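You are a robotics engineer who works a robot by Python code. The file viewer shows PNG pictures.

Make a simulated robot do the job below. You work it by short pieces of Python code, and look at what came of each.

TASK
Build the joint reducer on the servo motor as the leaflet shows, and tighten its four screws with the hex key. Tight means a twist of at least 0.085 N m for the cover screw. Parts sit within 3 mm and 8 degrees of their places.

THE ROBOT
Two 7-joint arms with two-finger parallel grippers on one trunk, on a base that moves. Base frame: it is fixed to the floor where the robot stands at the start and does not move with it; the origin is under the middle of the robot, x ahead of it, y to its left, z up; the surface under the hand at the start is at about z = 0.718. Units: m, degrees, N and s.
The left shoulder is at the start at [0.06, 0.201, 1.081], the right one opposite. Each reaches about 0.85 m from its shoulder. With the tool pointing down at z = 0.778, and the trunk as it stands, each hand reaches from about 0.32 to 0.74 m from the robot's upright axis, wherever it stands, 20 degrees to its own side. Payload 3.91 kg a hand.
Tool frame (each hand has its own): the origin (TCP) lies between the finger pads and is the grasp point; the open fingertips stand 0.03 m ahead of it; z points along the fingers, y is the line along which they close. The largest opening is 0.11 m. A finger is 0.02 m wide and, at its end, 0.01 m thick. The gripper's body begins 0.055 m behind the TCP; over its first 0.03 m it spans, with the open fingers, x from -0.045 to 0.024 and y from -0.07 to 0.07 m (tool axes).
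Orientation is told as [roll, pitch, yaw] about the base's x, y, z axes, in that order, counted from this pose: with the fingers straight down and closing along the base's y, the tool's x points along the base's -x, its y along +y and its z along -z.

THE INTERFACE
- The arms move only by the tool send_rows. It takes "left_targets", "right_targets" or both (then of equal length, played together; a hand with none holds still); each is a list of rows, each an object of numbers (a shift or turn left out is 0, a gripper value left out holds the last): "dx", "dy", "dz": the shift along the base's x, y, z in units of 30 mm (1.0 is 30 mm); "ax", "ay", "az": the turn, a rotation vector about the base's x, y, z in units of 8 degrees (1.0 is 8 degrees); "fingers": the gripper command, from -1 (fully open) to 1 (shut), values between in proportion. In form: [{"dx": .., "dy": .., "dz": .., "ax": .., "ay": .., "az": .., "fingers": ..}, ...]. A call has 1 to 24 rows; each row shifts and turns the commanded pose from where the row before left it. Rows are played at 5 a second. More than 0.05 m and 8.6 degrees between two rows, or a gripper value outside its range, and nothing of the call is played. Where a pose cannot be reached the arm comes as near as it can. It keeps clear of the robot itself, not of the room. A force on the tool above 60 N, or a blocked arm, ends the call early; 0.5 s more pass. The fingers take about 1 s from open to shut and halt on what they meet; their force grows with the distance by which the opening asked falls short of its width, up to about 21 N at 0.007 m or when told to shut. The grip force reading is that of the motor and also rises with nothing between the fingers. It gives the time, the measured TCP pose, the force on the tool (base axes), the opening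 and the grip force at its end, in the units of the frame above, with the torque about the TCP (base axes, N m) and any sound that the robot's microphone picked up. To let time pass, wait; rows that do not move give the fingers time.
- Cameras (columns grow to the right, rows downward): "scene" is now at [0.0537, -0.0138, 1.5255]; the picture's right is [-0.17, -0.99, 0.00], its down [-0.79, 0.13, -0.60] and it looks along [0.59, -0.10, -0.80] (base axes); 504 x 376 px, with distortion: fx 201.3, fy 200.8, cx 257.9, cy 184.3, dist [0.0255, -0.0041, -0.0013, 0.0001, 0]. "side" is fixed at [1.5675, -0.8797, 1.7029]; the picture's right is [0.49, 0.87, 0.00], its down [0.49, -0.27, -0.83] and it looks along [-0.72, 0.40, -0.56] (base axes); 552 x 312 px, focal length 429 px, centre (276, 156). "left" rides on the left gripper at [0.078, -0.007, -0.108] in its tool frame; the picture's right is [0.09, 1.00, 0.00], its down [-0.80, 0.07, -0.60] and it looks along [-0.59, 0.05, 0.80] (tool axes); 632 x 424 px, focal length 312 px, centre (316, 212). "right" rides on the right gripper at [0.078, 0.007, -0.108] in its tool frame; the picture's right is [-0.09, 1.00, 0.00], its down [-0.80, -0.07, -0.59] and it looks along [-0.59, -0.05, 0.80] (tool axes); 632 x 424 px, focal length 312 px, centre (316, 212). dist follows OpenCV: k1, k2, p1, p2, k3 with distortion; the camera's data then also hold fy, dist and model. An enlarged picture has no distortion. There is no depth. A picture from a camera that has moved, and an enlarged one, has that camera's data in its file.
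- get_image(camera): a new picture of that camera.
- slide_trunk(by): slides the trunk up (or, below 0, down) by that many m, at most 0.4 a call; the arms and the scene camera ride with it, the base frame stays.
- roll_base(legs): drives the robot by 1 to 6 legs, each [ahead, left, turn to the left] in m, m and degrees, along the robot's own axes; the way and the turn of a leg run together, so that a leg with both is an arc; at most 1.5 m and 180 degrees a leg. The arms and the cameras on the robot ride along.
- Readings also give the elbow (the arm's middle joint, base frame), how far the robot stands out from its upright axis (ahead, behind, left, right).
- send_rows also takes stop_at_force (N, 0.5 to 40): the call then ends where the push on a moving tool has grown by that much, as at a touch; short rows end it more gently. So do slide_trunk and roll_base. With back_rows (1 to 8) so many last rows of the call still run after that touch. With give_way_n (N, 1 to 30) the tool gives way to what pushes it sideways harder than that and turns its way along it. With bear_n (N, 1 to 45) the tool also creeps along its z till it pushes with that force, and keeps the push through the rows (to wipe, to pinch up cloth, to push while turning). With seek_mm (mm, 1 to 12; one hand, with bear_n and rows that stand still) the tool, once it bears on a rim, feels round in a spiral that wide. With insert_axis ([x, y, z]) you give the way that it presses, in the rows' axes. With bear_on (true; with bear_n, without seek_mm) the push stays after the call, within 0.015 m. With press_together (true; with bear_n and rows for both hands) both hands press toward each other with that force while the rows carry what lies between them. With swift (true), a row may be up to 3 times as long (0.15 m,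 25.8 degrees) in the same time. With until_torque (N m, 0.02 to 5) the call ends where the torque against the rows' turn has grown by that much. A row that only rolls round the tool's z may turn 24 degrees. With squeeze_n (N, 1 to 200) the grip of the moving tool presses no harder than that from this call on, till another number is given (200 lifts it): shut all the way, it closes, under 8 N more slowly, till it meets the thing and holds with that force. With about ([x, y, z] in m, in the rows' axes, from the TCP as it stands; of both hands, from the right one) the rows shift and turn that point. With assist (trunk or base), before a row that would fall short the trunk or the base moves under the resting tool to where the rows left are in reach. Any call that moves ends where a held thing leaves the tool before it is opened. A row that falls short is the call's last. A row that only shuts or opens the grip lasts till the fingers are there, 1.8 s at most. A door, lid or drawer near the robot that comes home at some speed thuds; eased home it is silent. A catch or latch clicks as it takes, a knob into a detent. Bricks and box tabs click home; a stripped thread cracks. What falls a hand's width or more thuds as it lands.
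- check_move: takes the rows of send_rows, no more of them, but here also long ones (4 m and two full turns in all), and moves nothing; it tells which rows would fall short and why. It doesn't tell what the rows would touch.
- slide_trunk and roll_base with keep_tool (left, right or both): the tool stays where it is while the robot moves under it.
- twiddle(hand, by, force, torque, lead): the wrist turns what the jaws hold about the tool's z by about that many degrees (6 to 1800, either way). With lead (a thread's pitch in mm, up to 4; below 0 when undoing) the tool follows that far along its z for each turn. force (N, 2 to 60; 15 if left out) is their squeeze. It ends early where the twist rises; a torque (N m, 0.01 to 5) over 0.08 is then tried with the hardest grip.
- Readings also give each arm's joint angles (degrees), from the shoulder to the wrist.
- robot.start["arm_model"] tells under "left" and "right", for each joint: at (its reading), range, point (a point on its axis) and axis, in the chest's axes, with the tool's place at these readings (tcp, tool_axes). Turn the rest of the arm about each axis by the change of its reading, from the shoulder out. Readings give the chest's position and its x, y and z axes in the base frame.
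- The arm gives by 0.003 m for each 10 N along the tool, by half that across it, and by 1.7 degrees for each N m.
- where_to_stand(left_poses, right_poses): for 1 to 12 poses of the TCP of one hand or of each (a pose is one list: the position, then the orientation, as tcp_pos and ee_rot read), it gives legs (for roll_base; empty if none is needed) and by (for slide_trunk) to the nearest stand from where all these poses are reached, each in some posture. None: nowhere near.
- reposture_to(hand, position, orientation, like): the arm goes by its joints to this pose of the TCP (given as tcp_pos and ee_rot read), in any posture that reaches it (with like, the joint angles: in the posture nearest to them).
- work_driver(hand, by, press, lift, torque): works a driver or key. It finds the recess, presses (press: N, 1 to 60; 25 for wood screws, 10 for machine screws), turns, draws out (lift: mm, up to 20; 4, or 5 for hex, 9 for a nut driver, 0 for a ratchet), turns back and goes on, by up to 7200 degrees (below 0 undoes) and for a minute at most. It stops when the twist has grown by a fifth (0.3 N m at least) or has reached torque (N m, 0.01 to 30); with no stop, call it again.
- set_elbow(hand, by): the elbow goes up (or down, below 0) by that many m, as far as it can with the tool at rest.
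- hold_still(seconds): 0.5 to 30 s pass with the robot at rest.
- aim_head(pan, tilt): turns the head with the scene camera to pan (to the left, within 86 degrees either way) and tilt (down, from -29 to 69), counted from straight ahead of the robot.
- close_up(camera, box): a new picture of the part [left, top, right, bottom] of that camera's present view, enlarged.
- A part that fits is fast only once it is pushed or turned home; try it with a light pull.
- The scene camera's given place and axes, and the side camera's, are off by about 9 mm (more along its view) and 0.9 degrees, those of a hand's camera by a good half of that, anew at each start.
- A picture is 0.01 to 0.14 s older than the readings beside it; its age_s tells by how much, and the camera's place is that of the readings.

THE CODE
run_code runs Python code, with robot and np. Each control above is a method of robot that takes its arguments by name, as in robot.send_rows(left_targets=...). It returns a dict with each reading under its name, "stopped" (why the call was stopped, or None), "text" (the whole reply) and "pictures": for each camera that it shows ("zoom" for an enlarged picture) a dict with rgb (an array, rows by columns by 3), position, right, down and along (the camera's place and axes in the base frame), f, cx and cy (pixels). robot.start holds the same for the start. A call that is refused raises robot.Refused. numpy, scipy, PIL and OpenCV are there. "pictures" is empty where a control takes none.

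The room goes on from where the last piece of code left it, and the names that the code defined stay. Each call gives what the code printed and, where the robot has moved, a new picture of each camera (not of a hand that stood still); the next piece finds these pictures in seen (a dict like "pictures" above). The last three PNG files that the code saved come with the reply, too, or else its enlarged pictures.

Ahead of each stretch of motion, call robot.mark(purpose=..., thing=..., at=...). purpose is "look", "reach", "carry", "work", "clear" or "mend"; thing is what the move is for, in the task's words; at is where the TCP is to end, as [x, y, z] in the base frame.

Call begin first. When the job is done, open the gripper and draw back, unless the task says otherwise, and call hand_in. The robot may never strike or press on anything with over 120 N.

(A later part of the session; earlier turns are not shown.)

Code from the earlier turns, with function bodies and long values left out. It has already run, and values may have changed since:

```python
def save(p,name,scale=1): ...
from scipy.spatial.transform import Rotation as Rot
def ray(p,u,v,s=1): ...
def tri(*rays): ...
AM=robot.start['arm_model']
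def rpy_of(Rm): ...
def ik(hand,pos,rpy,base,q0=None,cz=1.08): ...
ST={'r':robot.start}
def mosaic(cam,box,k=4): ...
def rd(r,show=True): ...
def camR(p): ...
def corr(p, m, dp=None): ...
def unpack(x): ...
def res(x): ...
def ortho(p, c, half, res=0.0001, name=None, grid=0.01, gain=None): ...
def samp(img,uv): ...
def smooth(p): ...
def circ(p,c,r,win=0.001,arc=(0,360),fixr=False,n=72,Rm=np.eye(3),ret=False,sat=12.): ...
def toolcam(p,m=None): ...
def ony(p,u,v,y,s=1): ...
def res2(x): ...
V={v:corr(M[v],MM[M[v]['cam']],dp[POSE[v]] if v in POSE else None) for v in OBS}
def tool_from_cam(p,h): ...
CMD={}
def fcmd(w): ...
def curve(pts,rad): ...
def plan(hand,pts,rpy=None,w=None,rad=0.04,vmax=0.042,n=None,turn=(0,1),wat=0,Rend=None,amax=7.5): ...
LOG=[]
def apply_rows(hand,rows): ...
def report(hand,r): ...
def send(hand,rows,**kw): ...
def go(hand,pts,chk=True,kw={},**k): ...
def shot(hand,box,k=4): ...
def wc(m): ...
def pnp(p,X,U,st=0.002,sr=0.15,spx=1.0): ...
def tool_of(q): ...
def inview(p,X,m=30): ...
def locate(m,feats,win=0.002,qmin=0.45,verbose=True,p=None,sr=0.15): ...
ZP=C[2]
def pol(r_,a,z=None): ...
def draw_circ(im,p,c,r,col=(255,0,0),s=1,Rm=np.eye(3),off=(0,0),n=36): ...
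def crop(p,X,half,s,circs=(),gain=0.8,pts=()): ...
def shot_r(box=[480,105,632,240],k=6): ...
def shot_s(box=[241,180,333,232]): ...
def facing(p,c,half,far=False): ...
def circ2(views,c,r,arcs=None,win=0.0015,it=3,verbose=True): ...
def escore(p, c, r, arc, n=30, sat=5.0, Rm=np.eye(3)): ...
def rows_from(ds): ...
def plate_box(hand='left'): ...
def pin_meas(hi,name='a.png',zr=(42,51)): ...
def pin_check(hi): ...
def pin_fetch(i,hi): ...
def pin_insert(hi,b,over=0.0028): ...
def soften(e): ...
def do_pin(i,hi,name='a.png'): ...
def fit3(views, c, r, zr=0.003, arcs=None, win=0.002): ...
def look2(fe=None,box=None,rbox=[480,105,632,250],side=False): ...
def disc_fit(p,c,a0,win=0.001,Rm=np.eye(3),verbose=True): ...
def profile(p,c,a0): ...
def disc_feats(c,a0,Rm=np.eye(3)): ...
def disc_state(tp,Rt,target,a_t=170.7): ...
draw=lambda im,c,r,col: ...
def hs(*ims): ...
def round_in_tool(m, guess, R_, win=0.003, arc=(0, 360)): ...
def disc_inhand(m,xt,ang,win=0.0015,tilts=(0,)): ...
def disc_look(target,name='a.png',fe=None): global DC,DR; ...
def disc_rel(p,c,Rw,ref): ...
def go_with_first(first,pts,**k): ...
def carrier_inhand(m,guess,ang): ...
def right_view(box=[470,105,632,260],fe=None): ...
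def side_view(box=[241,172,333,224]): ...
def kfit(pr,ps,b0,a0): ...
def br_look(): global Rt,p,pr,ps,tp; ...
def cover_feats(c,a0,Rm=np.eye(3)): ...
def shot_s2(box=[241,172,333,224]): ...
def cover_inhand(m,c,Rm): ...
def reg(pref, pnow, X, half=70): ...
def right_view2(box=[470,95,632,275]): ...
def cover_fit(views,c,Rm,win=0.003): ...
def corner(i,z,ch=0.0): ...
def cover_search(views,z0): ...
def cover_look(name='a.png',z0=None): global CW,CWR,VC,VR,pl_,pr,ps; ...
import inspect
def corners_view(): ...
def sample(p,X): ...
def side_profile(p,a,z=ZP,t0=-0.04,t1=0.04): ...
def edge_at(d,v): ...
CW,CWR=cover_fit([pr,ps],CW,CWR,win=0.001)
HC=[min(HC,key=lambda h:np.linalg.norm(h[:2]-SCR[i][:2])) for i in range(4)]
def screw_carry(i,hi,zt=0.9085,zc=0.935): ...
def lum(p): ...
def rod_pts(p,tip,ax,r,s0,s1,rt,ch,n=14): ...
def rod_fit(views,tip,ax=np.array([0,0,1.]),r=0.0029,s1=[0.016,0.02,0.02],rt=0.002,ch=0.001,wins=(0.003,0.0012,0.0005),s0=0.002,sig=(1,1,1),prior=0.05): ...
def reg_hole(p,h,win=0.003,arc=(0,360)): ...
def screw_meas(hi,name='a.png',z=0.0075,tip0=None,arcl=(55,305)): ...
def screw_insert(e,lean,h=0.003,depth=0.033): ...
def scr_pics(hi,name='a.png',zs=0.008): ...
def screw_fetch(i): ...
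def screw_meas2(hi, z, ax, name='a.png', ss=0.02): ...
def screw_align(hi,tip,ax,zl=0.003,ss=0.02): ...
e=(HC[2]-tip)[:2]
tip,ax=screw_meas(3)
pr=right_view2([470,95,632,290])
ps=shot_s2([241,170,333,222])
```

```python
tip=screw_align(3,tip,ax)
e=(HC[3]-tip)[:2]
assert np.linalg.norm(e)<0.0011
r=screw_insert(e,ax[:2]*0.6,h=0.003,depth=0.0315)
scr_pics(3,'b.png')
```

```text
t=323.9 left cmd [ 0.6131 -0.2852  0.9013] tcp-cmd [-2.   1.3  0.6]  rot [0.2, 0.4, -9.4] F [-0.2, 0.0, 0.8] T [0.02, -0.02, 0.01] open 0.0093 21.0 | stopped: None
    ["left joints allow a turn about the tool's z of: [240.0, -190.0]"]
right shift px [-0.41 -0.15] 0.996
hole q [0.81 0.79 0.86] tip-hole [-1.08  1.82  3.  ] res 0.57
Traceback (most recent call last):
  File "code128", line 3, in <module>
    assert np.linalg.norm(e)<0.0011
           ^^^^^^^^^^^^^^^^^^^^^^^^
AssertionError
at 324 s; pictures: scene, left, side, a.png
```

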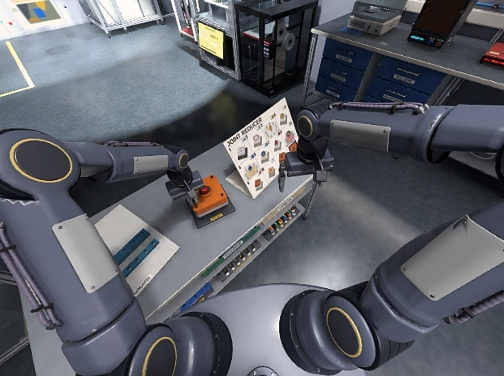

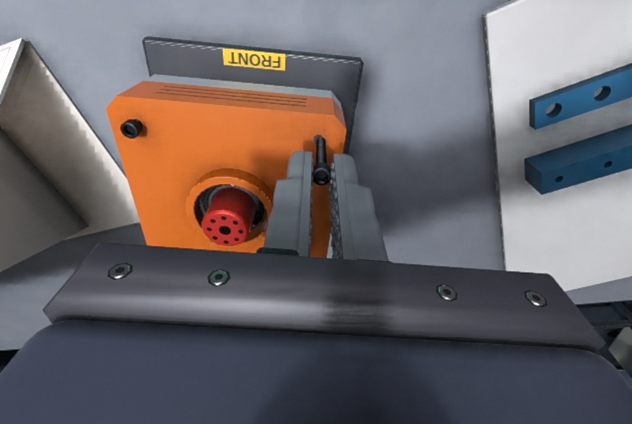

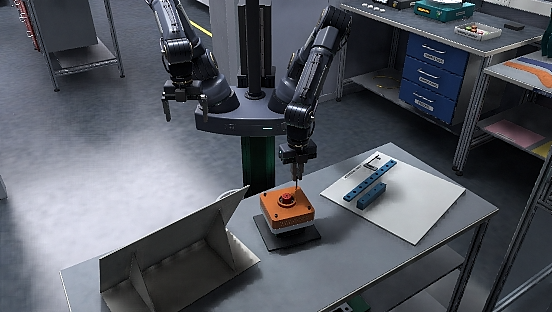

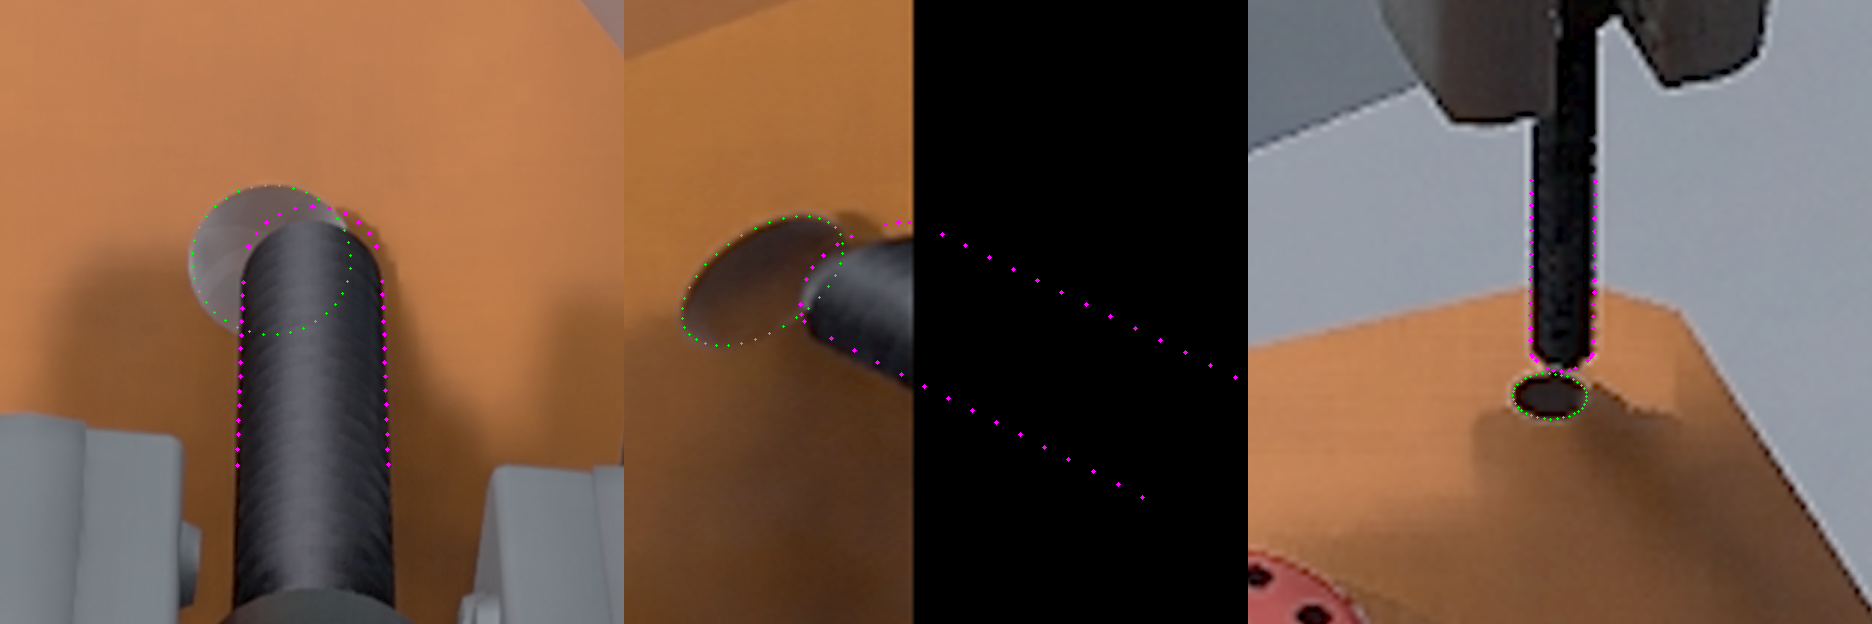

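```python
tip=screw_align(3,HC[3]+[-0.0007,0.0018,0.0037],ax,zl=0.0027)
e=(HC[3]-tip)[:2]
assert np.linalg.norm(e)<0.0011
r=screw_insert(e,ax[:2]*0.6,h=0.0027,depth=0.031)
scr_pics(3,'b.png')
```

```text
t=324.8 left cmd [ 0.6135 -0.2862  0.9003] tcp-cmd [-1.5  3.1 -0.9]  rot [0.1, 0.4, -9.4] F [0.6, 1.2, 0.9] T [-0.02, 0.02, 0.0] open 0.0093 20.6 | stopped: None
    ["left joints allow a turn about the tool's z of: [240.0, -190.0]"]
right shift px [-0.34 -0.21] 0.995
hole q [0.86 0.74 0.72] tip-hole [-0.33  0.25  2.7 ] res 0.6
t=327.4 left cmd [ 0.6143 -0.2863  0.8666] tcp-cmd [-2.3  1.4 -2.2]  rot [0.1, 0.4, -9.4] F [-0.1, 0.0, -1.0] T [0.03, -0.04, -0.01] open 0.0093 21.5 | stopped: None
    ["left joints allow a turn about the tool's z of: [240.0, -190.0]"]
right shift px [-0.43 -0.31] 0.994
at 327 s; pictures: scene, left, side, a.png, b.png
```

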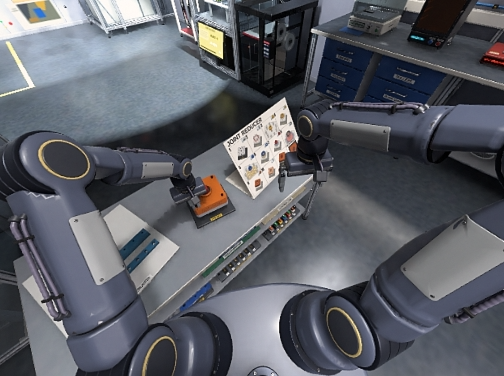

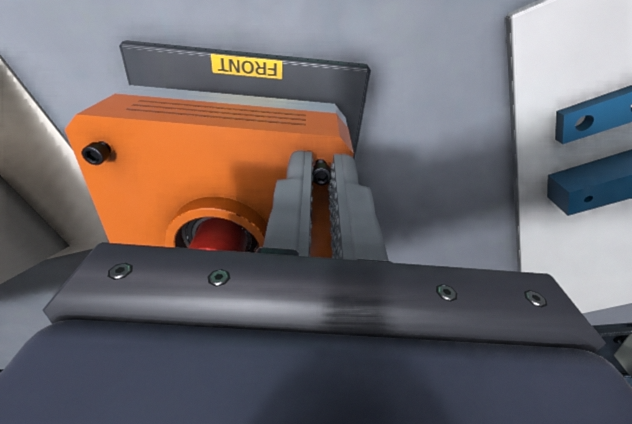

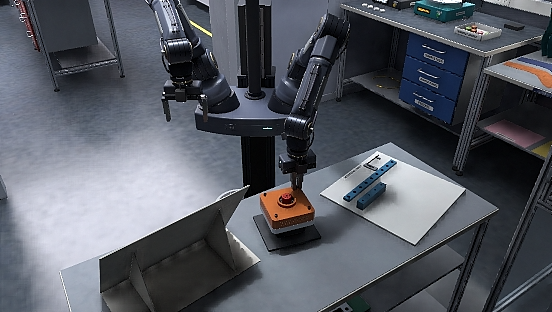

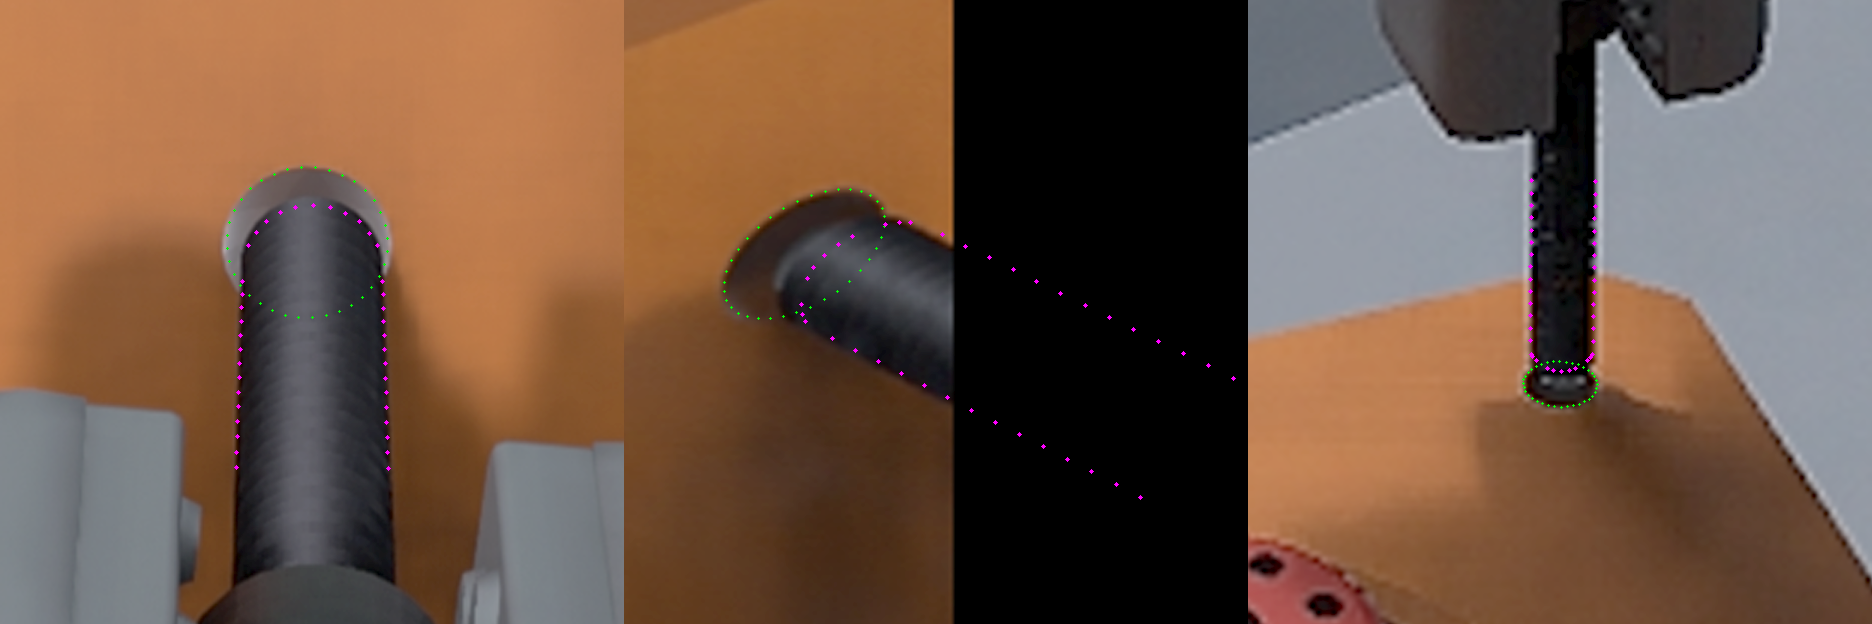

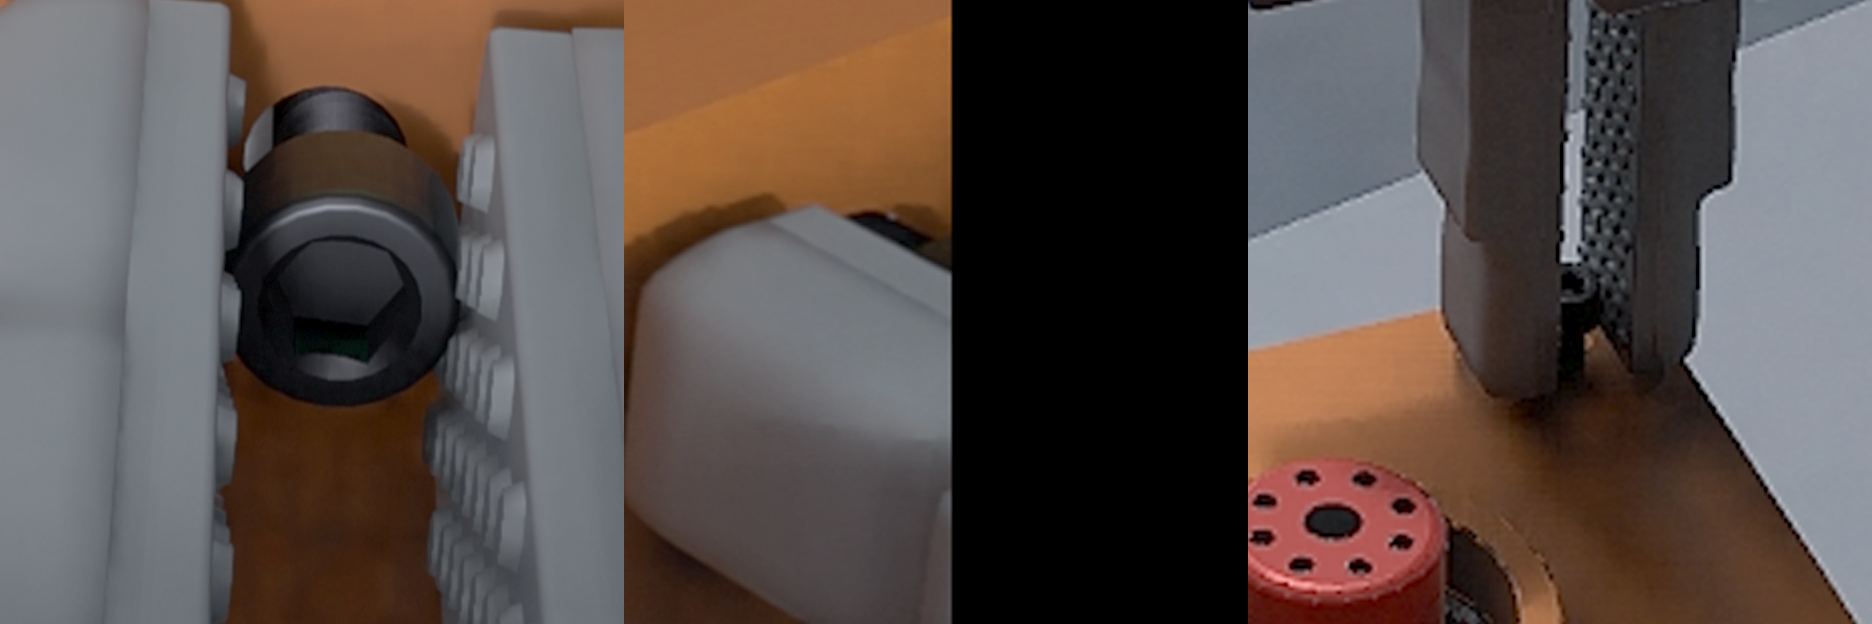

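```python
for k in['L0','R0','SD0']: print(k,V[k]['rgb'].shape,np.round(V[k]['position'],3))
px={'tip':{'L0':(1445,170),'R0':(1797,232),'SD0':(834,91)},'bend':{'L0':(1175,245),'R0':(1510,345),'SD0':(768,143)},'short':{'L0':(1188,345),'R0':(1504,415),'SD0':(801,165)}}
KP={}
for n,d in px.items():
    c,e=tri(*[ray(V[k],*u) if True else None for k,u in d.items()]) if len(inspect.signature(ray).parameters)>=3 else tri(*[ray(V[k],u) for k,u in d.items()])
    KP[n]=c; print(n,c.round(4),np.round(np.array(e)*1000,1))
pk=shot_s2([345,145,437,197])
c=(KP['tip']+KP['short'])/2; c[2]=0.7345
ims=[ortho(p,c,0.07,res=0.00025,gain=0.7) for p in(V['L0'],V['R0'],pk)]
print(c); save(hs(*ims),'a.png')
save(hs(crop(V['L0'],c,220,2),crop(V['R0'],c,220,2)),'b.png')
```

```text
L0 (1080, 1920, 3) [0.427 0.133 1.18 ]
R0 (1000, 1928, 3) [ 0.324 -0.18   1.17 ]
SD0 (720, 1440, 3) [ 1.57  -0.885  1.703]
tip [0.4838 0.1933 0.7381] [0.6 0.4 0.4]
bend [0.5145 0.1095 0.7399] [1.5 1.8 1.8]
short [0.5436 0.1153 0.7386] [0.3 0.5 0.4]
[0.5137 0.1543 0.7345]
at 327 s; pictures: a.png, b.png
```

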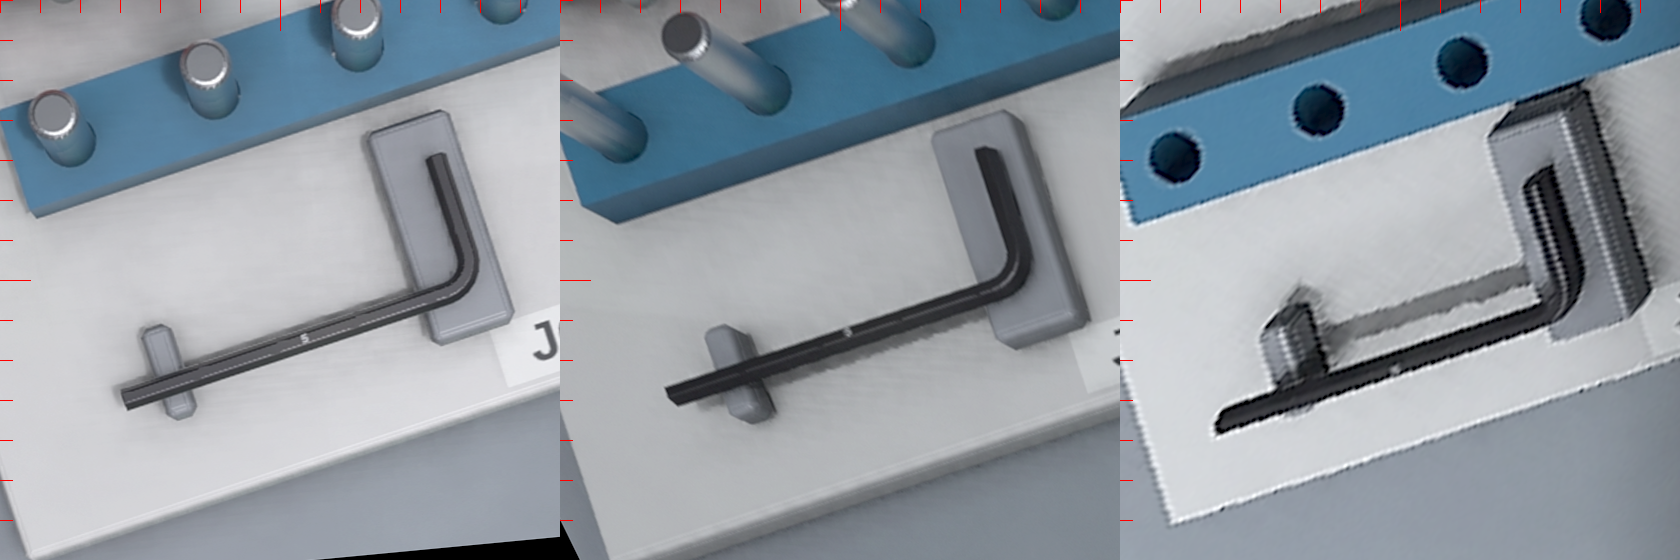

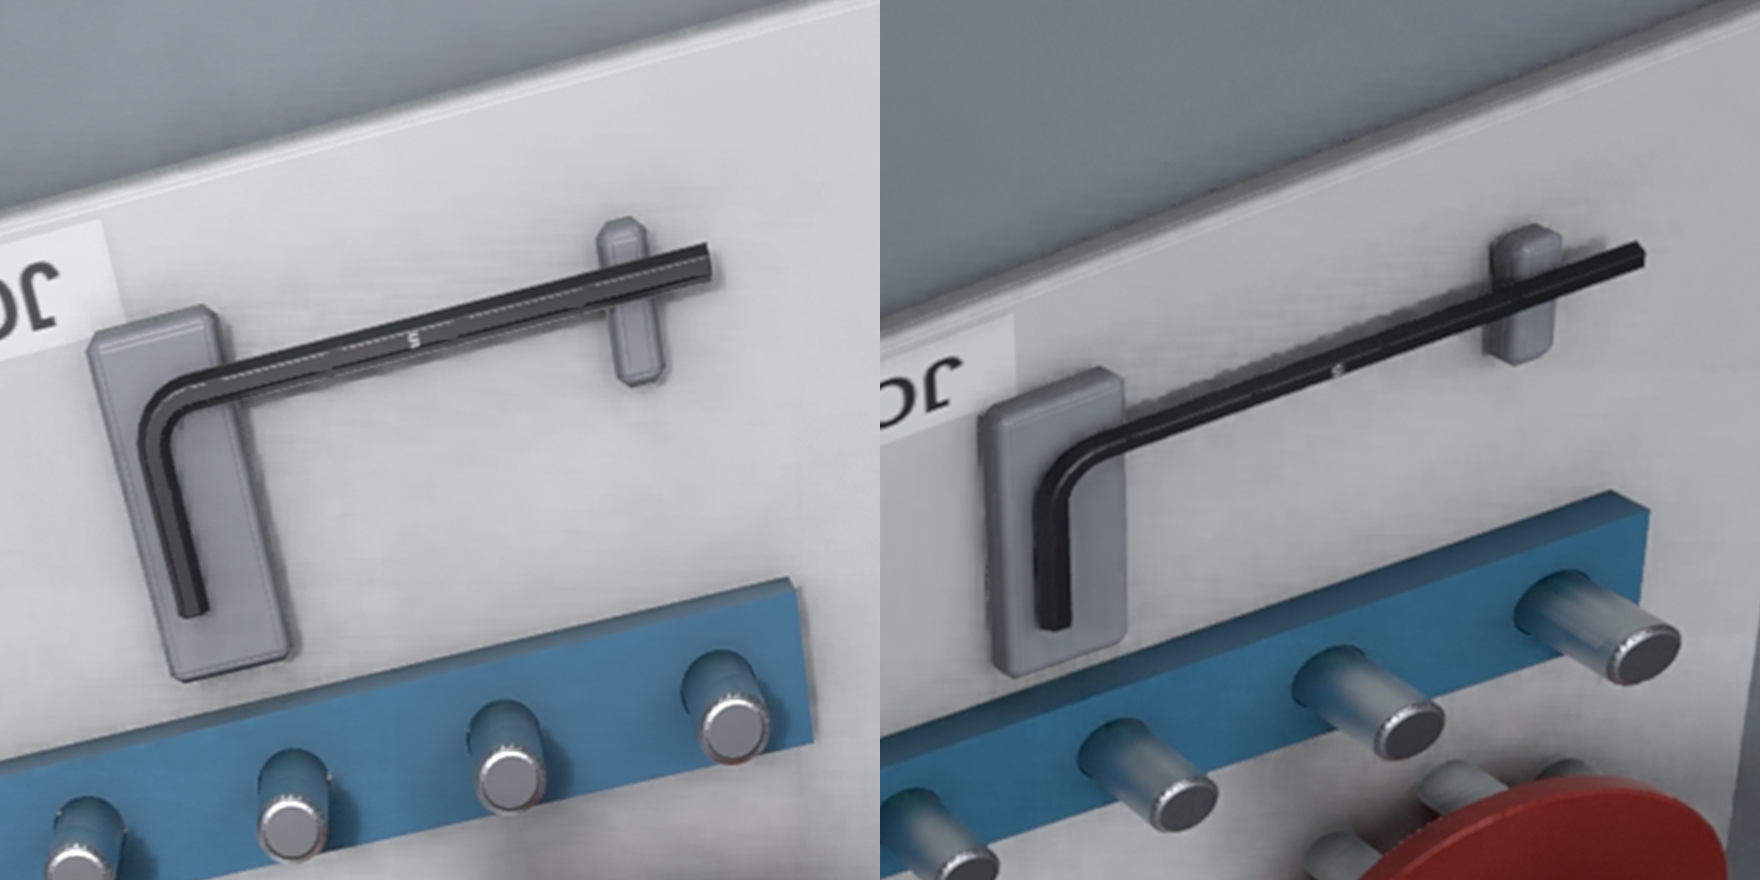

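```python
import json
print({k:v for k,v in ST['r'].items() if k not in('text',)})
for h in('left','right'): print(h,AM[h]['range'])
for yaw in(-30,0,30):
    rp=[[*HC[i][:2],0.93,0,0,yaw] for i in range(4)]
    w=robot.where_to_stand(right_poses=rp); print(yaw,w['text'])
w=robot.where_to_stand(left_poses=[[0.492,0.167,0.76,0,0,-71.7]],right_poses=[[*HC[i][:2],0.93,0,0,-10] for i in range(4)]); print(w['text'])
base=(0.091,-0.173,-30)
cz=ST['r']['chest_position'][2] if 'chest_position' in ST['r'] else 1.08
for i in range(4):
    print(i,'right',ik('right',[*HC[i][:2],0.925],[0,0,-10],base),'left',ik('left',[*HC[i][:2],0.925],[0,0,-10],base))
```

```text
[116, 130, 146],
        ...,
        [133, 152, 177],
        [132, 150, 175],
        [131, 150, 175]],

       [[111, 127, 145],
        [115, 131, 149],
        [118, 135, 152],
        ...,
        [132, 151, 176],
        [132, 150, 175],
        [130, 148, 174]],

       ...,

       [[ 25,  25,  28],
        [ 26,  26,  28],
        [ 24,  25,  27],
        ...,
        [ 96,  99, 103],
        [ 97, 101, 105],
        [100, 103, 106]],

       [[ 23,  23,  26],
        [ 23,  23,  26],
        [ 23,  24,  26],
        ...,
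        [ 95,  99, 103],
        [ 97, 100, 105],
        [ 97, 100, 104]],

       [[ 23,  22,  26],
        [ 22,  23,  25],
        [ 24,  26,  27],
        ...,
        [ 94,  97, 102],
        [ 95,  99, 103],
        [ 97, 101, 106]]], shape=(376, 504, 3), dtype=uint8)}, 'right': {'position': array([ 0.3265, -0.1843,  1.1663]), 'right': array([ 0.0881,  0.9961, -0.0003]), 'down': array([ 0.8018, -0.0708,  0.5934]), 'along': array([ 0.5911, -0.0525, -0.8049]), 'f': 311.9, 'cx': 316.0, 'cy': 212.0, 'age_s': 0.12, 'rgb': array([[[ 88,  95, 102],
        [ 86,  94, 100],
        [ 88,  96, 102],
        ...,
        [ 78,  82,  86],
        [ 78,  83,  87],
        [ 79,  84,  87]],

       [[ 89,  96, 105],
        [ 87,  94, 102],
        [ 88,  95, 101],
        ...,
        [ 78,  82,  87],
        [ 79,  83,  87],
        [ 80,  85,  88]],

       [[ 88,  95, 103],
        [ 89,  95, 103],
        [ 87,  94, 101],
        ...,
        [ 77,  81,  86],
        [ 80,  84,  88],
        [ 80,  84,  88]],

       ...,

       [[ 48,  52,  67],
        [ 47,  51,  66],
        [ 48,  52,  67],
        ...,
        [ 64,  68,  76],
        [ 64,  69,  76],
        [ 62,  66,  75]],

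       [[ 48,  52,  66],
        [ 48,  52,  66],
        [ 48,  52,  67],
        ...,
        [ 63,  68,  75],
        [ 63,  68,  76],
        [ 65,  69,  77]],

       [[ 50,  53,  68],
        [ 48,  52,  66],
        [ 48,  53,  67],
        ...,
        [ 64,  68,  75],
        [ 64,  69,  76],
        [ 64,  70,  77]]], shape=(424, 632, 3), dtype=uint8)}, 'left': {'position': array([0.4255, 0.1346, 1.1798]), 'right': array([-0.0885,  0.9961,  0.0007]), 'down': array([0.8021, 0.0708, 0.5929]), 'along': array([ 0.5906,  0.0531, -0.8053]), 'f': 311.9, 'cx': 316.0, 'cy': 212.0, 'age_s': 0.125, 'rgb': array([[[153, 160, 172],
        [152, 160, 171],
        [151, 161, 171],
        ...,
        [ 68,  70,  76],
        [ 70,  71,  77],
        [ 68,  70,  75]],

       [[152, 160, 172],
        [153, 161, 173],
        [152, 161, 172],
        ...,
        [ 67,  69,  76],
        [ 67,  69,  76],
        [ 67,  69,  75]],

       [[153, 161, 173],
        [151, 160, 172],
        [151, 161, 173],
        ...,
        [ 68,  70,  77],
        [ 68,  69,  76],
        [ 67,  68,  75]],

       ...,

       [[ 58,  64,  79],
        [ 59,  64,  80],
        [ 60,  64,  81],
        ...,
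        [ 40,  43,  55],
        [ 40,  43,  55],
        [ 40,  42,  54]],

       [[ 59,  64,  80],
        [ 59,  64,  80],
        [ 59,  63,  80],
        ...,
        [ 39,  43,  55],
        [ 39,  42,  54],
        [ 39,  41,  52]],

       [[ 60,  65,  82],
        [ 59,  64,  81],
        [ 60,  64,  81],
        ...,
        [ 39,  43,  55],
        [ 40,  44,  55],
        [ 38,  42,  52]]], shape=(424, 632, 3), dtype=uint8)}, 'side': {'position': array([ 1.5675, -0.8797,  1.7029]), 'right': array([0.4856, 0.8742, 0.    ]), 'down': array([ 0.4909, -0.2727, -0.8274]), 'along': array([-0.7233,  0.4018, -0.5615]), 'f': 428.6, 'cx': 276.0, 'cy': 156.0, 'age_s': 0.12, 'rgb': array([[[ 17,  21,  26],
        [ 22,  24,  30],
        [ 24,  26,  33],
        ...,
        [ 55,  56,  65],
        [ 59,  61,  69],
        [ 60,  63,  70]],

       [[ 20,  23,  29],
        [ 23,  25,  32],
        [ 23,  26,  32],
        ...,
        [ 59,  61,  67],
        [ 42,  45,  50],
        [ 29,  33,  37]],

       [[ 22,  25,  31],
        [ 23,  26,  32],
        [ 25,  28,  33],
        ...,
        [105, 107, 110],
        [162, 165, 167],
        [134, 137, 138]],

       ...,

       [[ 76,  86,  98],
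        [ 77,  87,  99],
        [ 83,  92, 105],
        ...,
        [ 35,  40,  48],
        [ 38,  42,  50],
        [ 37,  41,  49]],

       [[ 75,  84,  96],
        [ 79,  89, 101],
        [ 82,  92, 104],
        ...,
        [ 36,  42,  49],
        [ 37,  42,  50],
        [ 36,  41,  49]],

       [[ 75,  85,  96],
        [ 76,  87,  98],
        [ 83,  93, 105],
        ...,
        [ 37,  42,  49],
        [ 39,  43,  52],
        [ 34,  38,  47]]], shape=(312, 552, 3), dtype=uint8)}}, 'arm_model': {'left': {'at': [-17.25, 30.66, -2.35, 83.44, -19.08, 72.26, 22.04], 'range': [[-129.0, 129.0], [-84.0, 118.0], [-147.0, 147.0], [2.0, 152.0], [-164.0, 164.0], [-115.0, 115.0], [-172.0, 172.0]], 'point': [[0.0583, 0.1464, -0.1509], [0.058, 0.2016, 0.0003], [0.1073, 0.2171, 0.0876], [0.2221, 0.2533, 0.2912], [0.3103, 0.2177, 0.2611], [0.4978, 0.1418, 0.197], [0.498, 0.1418, 0.127]], 'axis': [[-0.0017, 0.3431, 0.9393], [0.2971, 0.8971, -0.3271], [-0.4854, -0.1531, -0.8608], [0.2632, 0.9133, -0.3108], [-0.8837, 0.3575, 0.3022], [0.3753, 0.9269, 0.0008], [-0.0027, 0.0002, 1.0]], 'slides': [False, False, False, False, False, False, False], 'tcp': [0.4984, 0.1418, -0.008], 'tool_axes': [[-1.0, -0.0001, -0.0027], [-0.0001, 1.0, -0.0002], [0.0027, -0.0002, -1.0]]}, 'right': {'at': [-7.97, 13.9, 4.84, 107.1, -22.88, 65.44, 23.49], 'range': [[-129.0, 129.0], [-84.0, 118.0], [-147.0, 147.0], [2.0, 152.0], [-164.0, 164.0], [-115.0, 115.0], [-172.0, 172.0]], 'point': [[0.0583, -0.1461, -0.1508], [0.058, -0.2012, 0.0004], [0.082, -0.2318, 0.094], [0.1379, -0.3031, 0.3126], [0.2213, -0.2669, 0.2713], [0.3985, -0.19, 0.1836], [0.3986, -0.19, 0.1136]], 'axis': [[0.0017, 0.3427, -0.9394], [-0.1393, 0.9304, 0.3392], [0.2362, -0.3014, 0.9238], [-0.22, 0.9094, 0.353], [0.8352, 0.3626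, -0.4135], [-0.3987, 0.9171, -0.001], [0.0025, 0.0, -1.0]], 'slides': [False, False, False, False, False, False, False], 'tcp': [0.399, -0.19, -0.0214], 'tool_axes': [[-1.0, -0.0001, -0.0025], [-0.0001, 1.0, 0.0], [0.0025, 0.0, -1.0]]}}, "left joints allow a turn about the tool's z of": [240.0, -190.0], 'stopped in row 5 (left hand)': "the force on the tool changed by as much as was asked; the commanded pose now lies on the row's line, as far along as the tool got", 'left_mean force': [-0.18, 0.02, 0.62], 'right_mean force': [-0.37, -0.26, 0.18], 'stopped in row 7 (left hand)': "the force on the tool changed by as much as was asked; the commanded pose now lies on the row's line, as far along as the tool got", 'stopped in row 6 (left hand)': "the force on the tool changed by as much as was asked; the commanded pose now lies on the row's line, as far along as the tool got", 'stopped in row 4 (left hand)': "the force on the tool changed by as much as was asked; the commanded pose now lies on the row's line, as far along as the tool got"}
left [[-129.0, 129.0], [-84.0, 118.0], [-147.0, 147.0], [2.0, 152.0], [-164.0, 164.0], [-115.0, 115.0], [-172.0, 172.0]]
right [[-129.0, 129.0], [-84.0, 118.0], [-147.0, 147.0], [2.0, 152.0], [-164.0, 164.0], [-115.0, 115.0], [-172.0, 172.0]]
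-30 legs: [[0.075, 0.0, 0.0], [0.0, 0.0, 30.0]]
by: 0.0
0 legs: [[0.075, 0.0, 0.0], [0.0, 0.0, 30.0]]
by: 0.0
30 legs: [[0.075, 0.0, 0.0], [0.0, 0.0, 30.0]]
by: 0.0
legs: [[0.075, 0.0, 0.0], [0.0, 0.0, 30.0]]
by: 0.0
0 right (array([-25.,  66.,   7.,  61., -26.,  66.,  22.]), 0.0) left (array([-21.,  54.,  -7.,  76., -16.,  57.,  46.]), 0.0)
1 right (array([-27.,  94.,   3.,   2., -20.,  91.,   7.]), 12.0) left (array([-12.,  68.,  -5.,  44., -16.,  73.,  36.]), 0.0)
2 right (array([-36.,  97.,   1.,   2., -17.,  88.,  16.]), 26.3) left (array([ -5.,  56.,  -7.,  63., -16.,  64.,  29.]), 0.0)
3 right (array([-35.,  73.,   8.,  52., -25.,  70.,  30.]), 0.0) left (array([-13.,  43., -10.,  91., -18.,  50.,  38.]), 0.0)
at 327 s; pictures: scene, side
```

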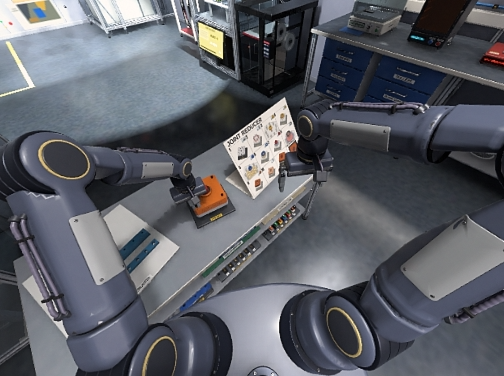

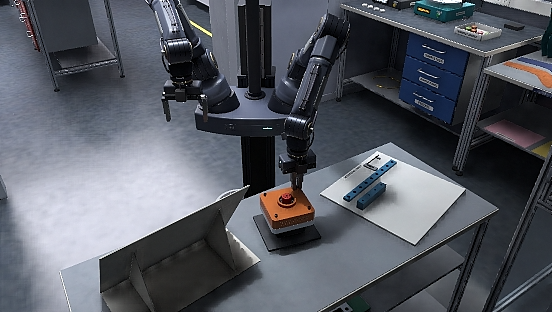

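```python
r0=robot.get_image(camera='scene')
print([l for l in LOG[-1][3]['text'].split('\n') if l.startswith(('stands','robot','chest','trunk','head','right_j','left_j'))])
base2=(0.091,-0.173,0)
print('pick',ik('left',[0.492,0.167,0.763],[0,0,-71.7],base2))
for i in range(4): print(i,ik('right',[*HC[i][:2],0.92],[0,0,0],base2))
def meet(c,th,ps):
    Rm=Rot.from_euler('z',ps,degrees=True).as_matrix()@Rot.from_euler('x',-th,degrees=True).as_matrix()
    u=Rm@[0,1,0]; v=Rm@[1,0,0]; w=Rm@[0,0,1]
    RL=np.stack([u,v,-w],1); RR=np.stack([-v,w,u],1)*[1,1,1]
    return c+u*0.061+w*0.024,RL,c+u*0.015,RR
for c,th,ps in[([0.52,-0.13,0.97],45,0),([0.53,-0.10,0.95],45,0),([0.53,-0.12,0.95],50,10),([0.55,-0.14,0.95],55,0),([0.53,-0.1,0.93],40,18)]:
    pL,RL,pR,RR=meet(np.array(c),th,ps); print(c,th,ps,np.linalg.det(RL).round(2),np.linalg.det(RR).round(2),rpy_of(RL).round(0),rpy_of(RR).round(0),ik('left',pL,rpy_of(RL),base2),ik('right',pR,rpy_of(RR),base2))
save(np.zeros((8,8,3),np.uint8),'a.png')
```

```text
['left_joint angles: [-2.2, 48.4, 1.8, 93.0, -31.1, 44.7, 47.8]', 'right_joint angles: [-8.0, 13.9, 4.8, 107.1, -22.8, 65.5, 23.5]', 'trunk travel left (down, up): [-0.525, 0.065]', 'robot x, y, heading: [0.0913, -0.1733, -30.1]', 'stands out: [0.565, 0.287, 0.336, 0.372]', 'chest position: [0.0911, -0.1757, 1.0808]', 'chest axes: [[0.8635, -0.5044, -0.002], [0.5044, 0.8635, 0.0001], [0.0017, -0.0011, 1.0]]', 'head pan, tilt: [-9.5, 52.8]']
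pick (array([ 29.,  48.,   3., 107., -55.,  25., -48.]), 0.0)
0 (array([  1.,  40.,   1.,  92., -27.,  51.,  18.]), 0.0)
1 (array([  3.,  55.,   3.,  61., -25.,  65.,   9.]), 0.0)
2 (array([ -7.,  63.,   3.,  54., -24.,  69.,  18.]), 0.0)
3 (array([-11.,  48.,   2.,  86., -27.,  54.,  29.]), 0.0)
[0.52, -0.13, 0.97] 45 0 1.0 1.0 [  0. -45. -90.] [45.  0.  0.] (array([ 49.,  52.,  59., 110., -28.,  42., -71.]), 0.0) (array([  9.,  48.,  35., 107.,  -2.,  24.,  16.]), 0.0)
[0.53, -0.1, 0.95] 45 0 1.0 1.0 [  0. -45. -90.] [45.  0.  0.] (array([ 52.,  54.,  57., 107., -27.,  44., -77.]), 0.0) (array([  5.,  53.,  33., 103.,  -5.,  22.,  19.]), 0.0)
[0.53, -0.12, 0.95] 50 10 1.0 1.0 [ -0. -50. -80.] [40.  0. 10.] (array([ 57.,  58.,  62., 115., -37.,  31., -62.]), 0.0) (array([ 3., 52., 30., 99., -4., 34., 11.]), 0.0)
[0.55, -0.14, 0.95] 55 0 1.0 1.0 [  0. -55. -90.] [35.  0.  0.] (array([ 51.,  67.,  61., 102., -29.,  42., -77.]), 0.0) (array([-1., 48., 23., 99., -6., 31., 21.]), 0.0)
[0.53, -0.1, 0.93] 40 18 1.0 1.0 [  0. -40. -72.] [50.  0. 18.] (array([ 51.,  46.,  52., 120., -39.,  23., -51.]), 0.0) (array([ 9., 62., 36., 93., -2., 39., -1.]), 0.0)
at 327 s; pictures: a.png
```

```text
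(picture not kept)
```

```python
c0=CMD['left'][0].copy()
robot.mark(purpose='clear',thing='screw 4',at=[c0[0]-0.01,c0[1]+0.02,0.915])
send('left',[dict(fingers=fcmd(0.024))])
r=go('left',[[c0[0],c0[1],0.90],[c0[0]-0.012,c0[1]+0.02,0.915]],rad=[0.015,0],vmax=0.025)
pr=right_view2([470,95,632,290]); ps=shot_s2([241,170,333,222]); m=shot('left',[30,30,380,260],5); pl=wc(m)
V['Rscr']=pr; V['Sscr']=ps
CW,CWR=cover_fit([pr,ps],CW,CWR,win=0.001) if False else (CW,CWR)
def head_h(p,h,zs=np.arange(0.004,0.016,0.0001)):
    B=h+np.c_[0*zs,0*zs,zs]; th=np.degrees(np.arctan2(*(h-p['position'])[[1,0]]))
    sc=escore(p,B-[0,0,0.0004],0.0049,(th-70,th+70)); return zs[sc.argmax()]
for i in range(4):
    print(i,'side',round(head_h(ps,HC[i])*1000,1),'right',round(head_h(pr,HC[i])*1000,1) if i<3 else None)
save(hs(*[crop(ps,HC[i]+[0,0,0.006],40,6,[(HC[i]+[0,0,0.0105],0.005)],gain=0.65) for i in range(4)]),'a.png')
save(hs(crop(V['R1'],corner(0,ZP,0.005),70,4.5),crop(pr,corner(0,ZP,0.005),70,4.5)),'b.png')
```

```text
t=328.2 left cmd [ 0.6143 -0.2863  0.8666] tcp-cmd [-2.3  1.5 -1.8]  rot [0.2, 0.5, -9.4] F [-0.6, -1.0, 0.1] T [0.02, 0.0, 0.04] open 0.0244 0.0 | stopped: None
    ["left joints allow a turn about the tool's z of: [240.0, -190.0]"]
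t=329.5 left cmd [ 0.6023 -0.2663  0.915 ] tcp-cmd [ 0.3  2.6 -1.5]  rot [0.1, 0.5, -9.4] F [0.8, -0.8, -0.7] T [0.01, 0.01, 0.01] open 0.0244 0.0 | stopped: None
    ["left joints allow a turn about the tool's z of: [240.0, -190.0]"]
right shift px [-0.31 -0.1 ] 0.997
0 side 9.9 right 10.0
1 side 9.7 right 10.1
2 side 9.5 right 10.1
3 side 9.9 right None
at 329 s; pictures: scene, left, side, a.png, b.png
```

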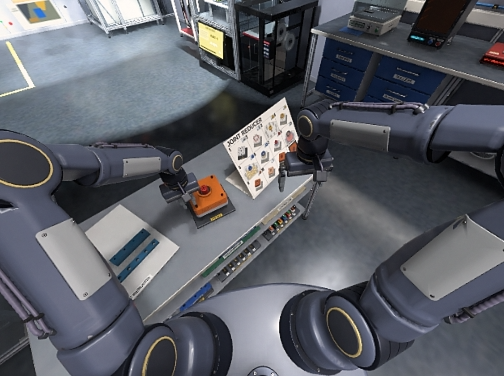

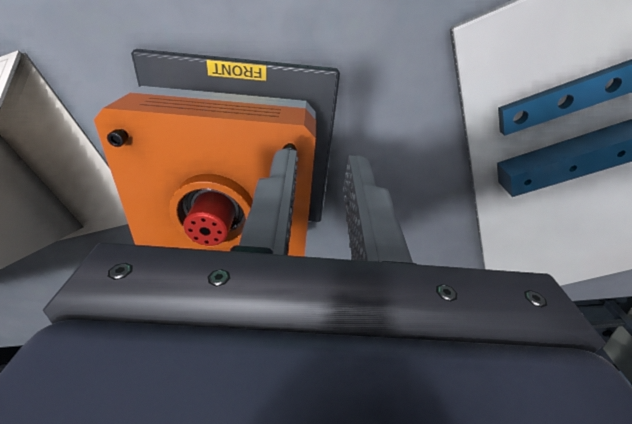

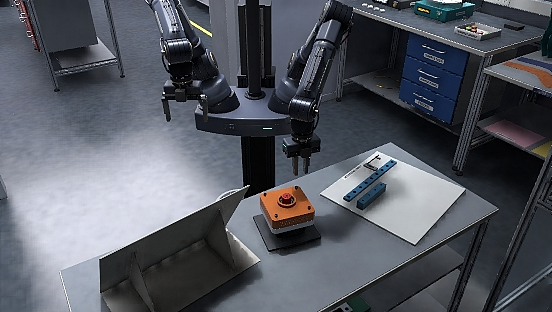

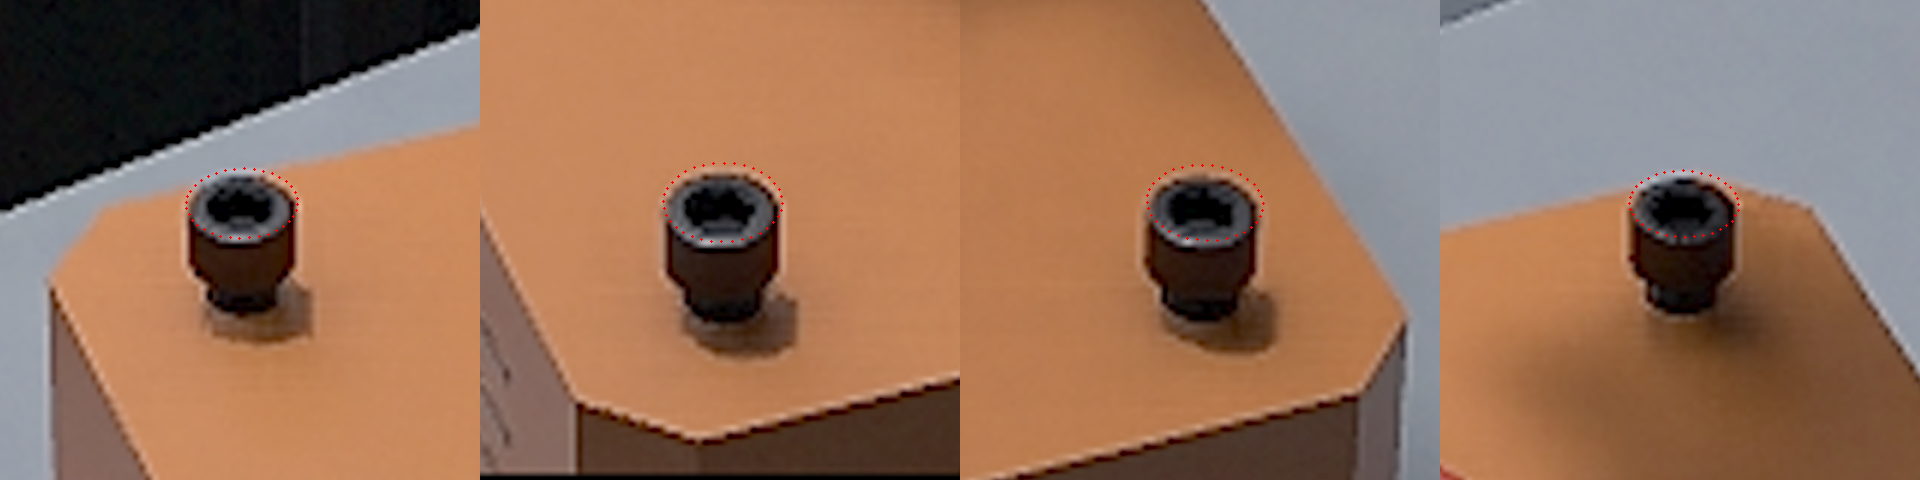

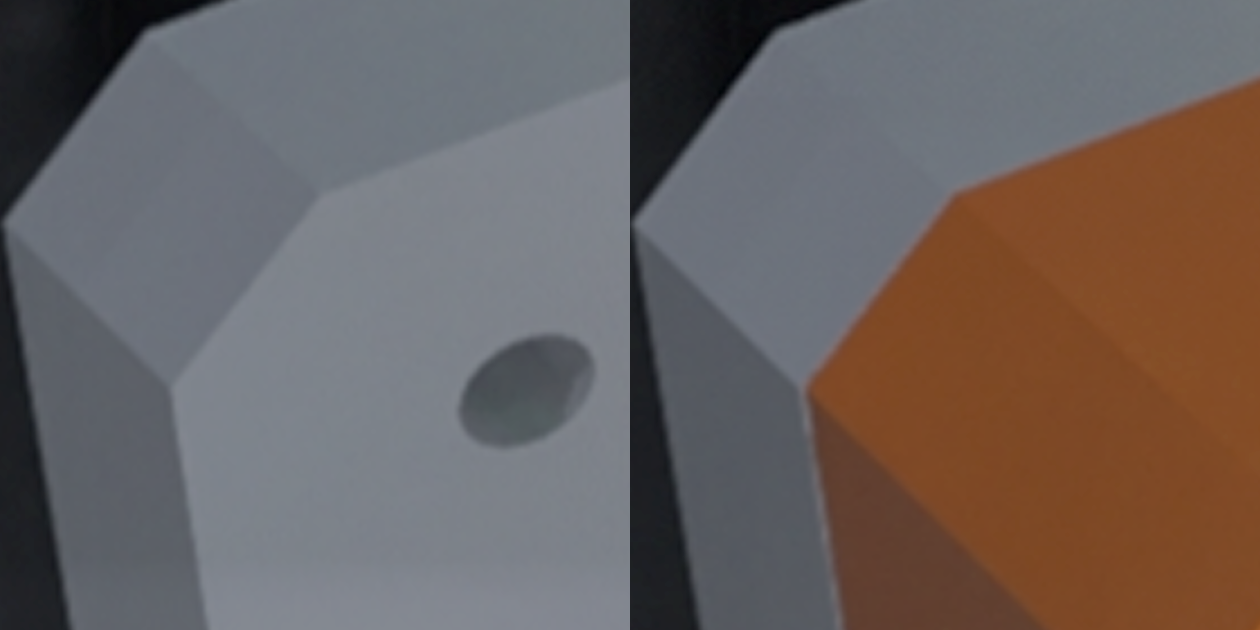

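```python
robot.mark(purpose='reach',thing='hex key',at=[0.492,0.167,0.763])
r=robot.roll_base(legs=[[0,0,30]])
print(r['text'])
rd(r,False)
```

```text
clock: 331.2
left_tcp_pos: [0.5757, 0.0103, 0.9147]
left_ee_rot: [0.2, 0.5, 21.0]
left_wrist_force: [0.2, 0.7, 1.0]
left_wrist_torque: [-0.02, 0.0, -0.02]
left_opening: 0.0244
left_grasp_force: 0.2
left_joint angles: [-2.3, 39.9, 2.8, 97.3, -29.4, 48.8, 46.0]
left_elbow: [0.3673, 0.1096, 1.3304]
right_tcp_pos: [0.4919, -0.3619, 1.0576]
right_ee_rot: [-0.1, 0.2, 0.4]
right_wrist_force: [0.2, -0.1, 0.3]
right_wrist_torque: [-0.02, -0.01, 0.01]
right_opening: 0.11
right_grasp_force: 0.0
right_joint angles: [-8.0, 14.0, 4.8, 107.1, -22.9, 65.5, 23.5]
right_elbow: [0.2329, -0.4761, 1.3911]
trunk travel left (down, up): [-0.525, 0.065]
robot x, y, heading: [0.0887, -0.172, 0.4]
stands out: [0.545, 0.287, 0.35, 0.371]
chest position: [0.0915, -0.1734, 1.0796]
chest axes: [[1.0, 0.0045, -0.0019], [-0.0045, 1.0, -0.0004], [0.0019, 0.0004, 1.0]]
head pan, tilt: [-9.5, 52.8]
at 331 s; pictures: scene, right, left, side
```

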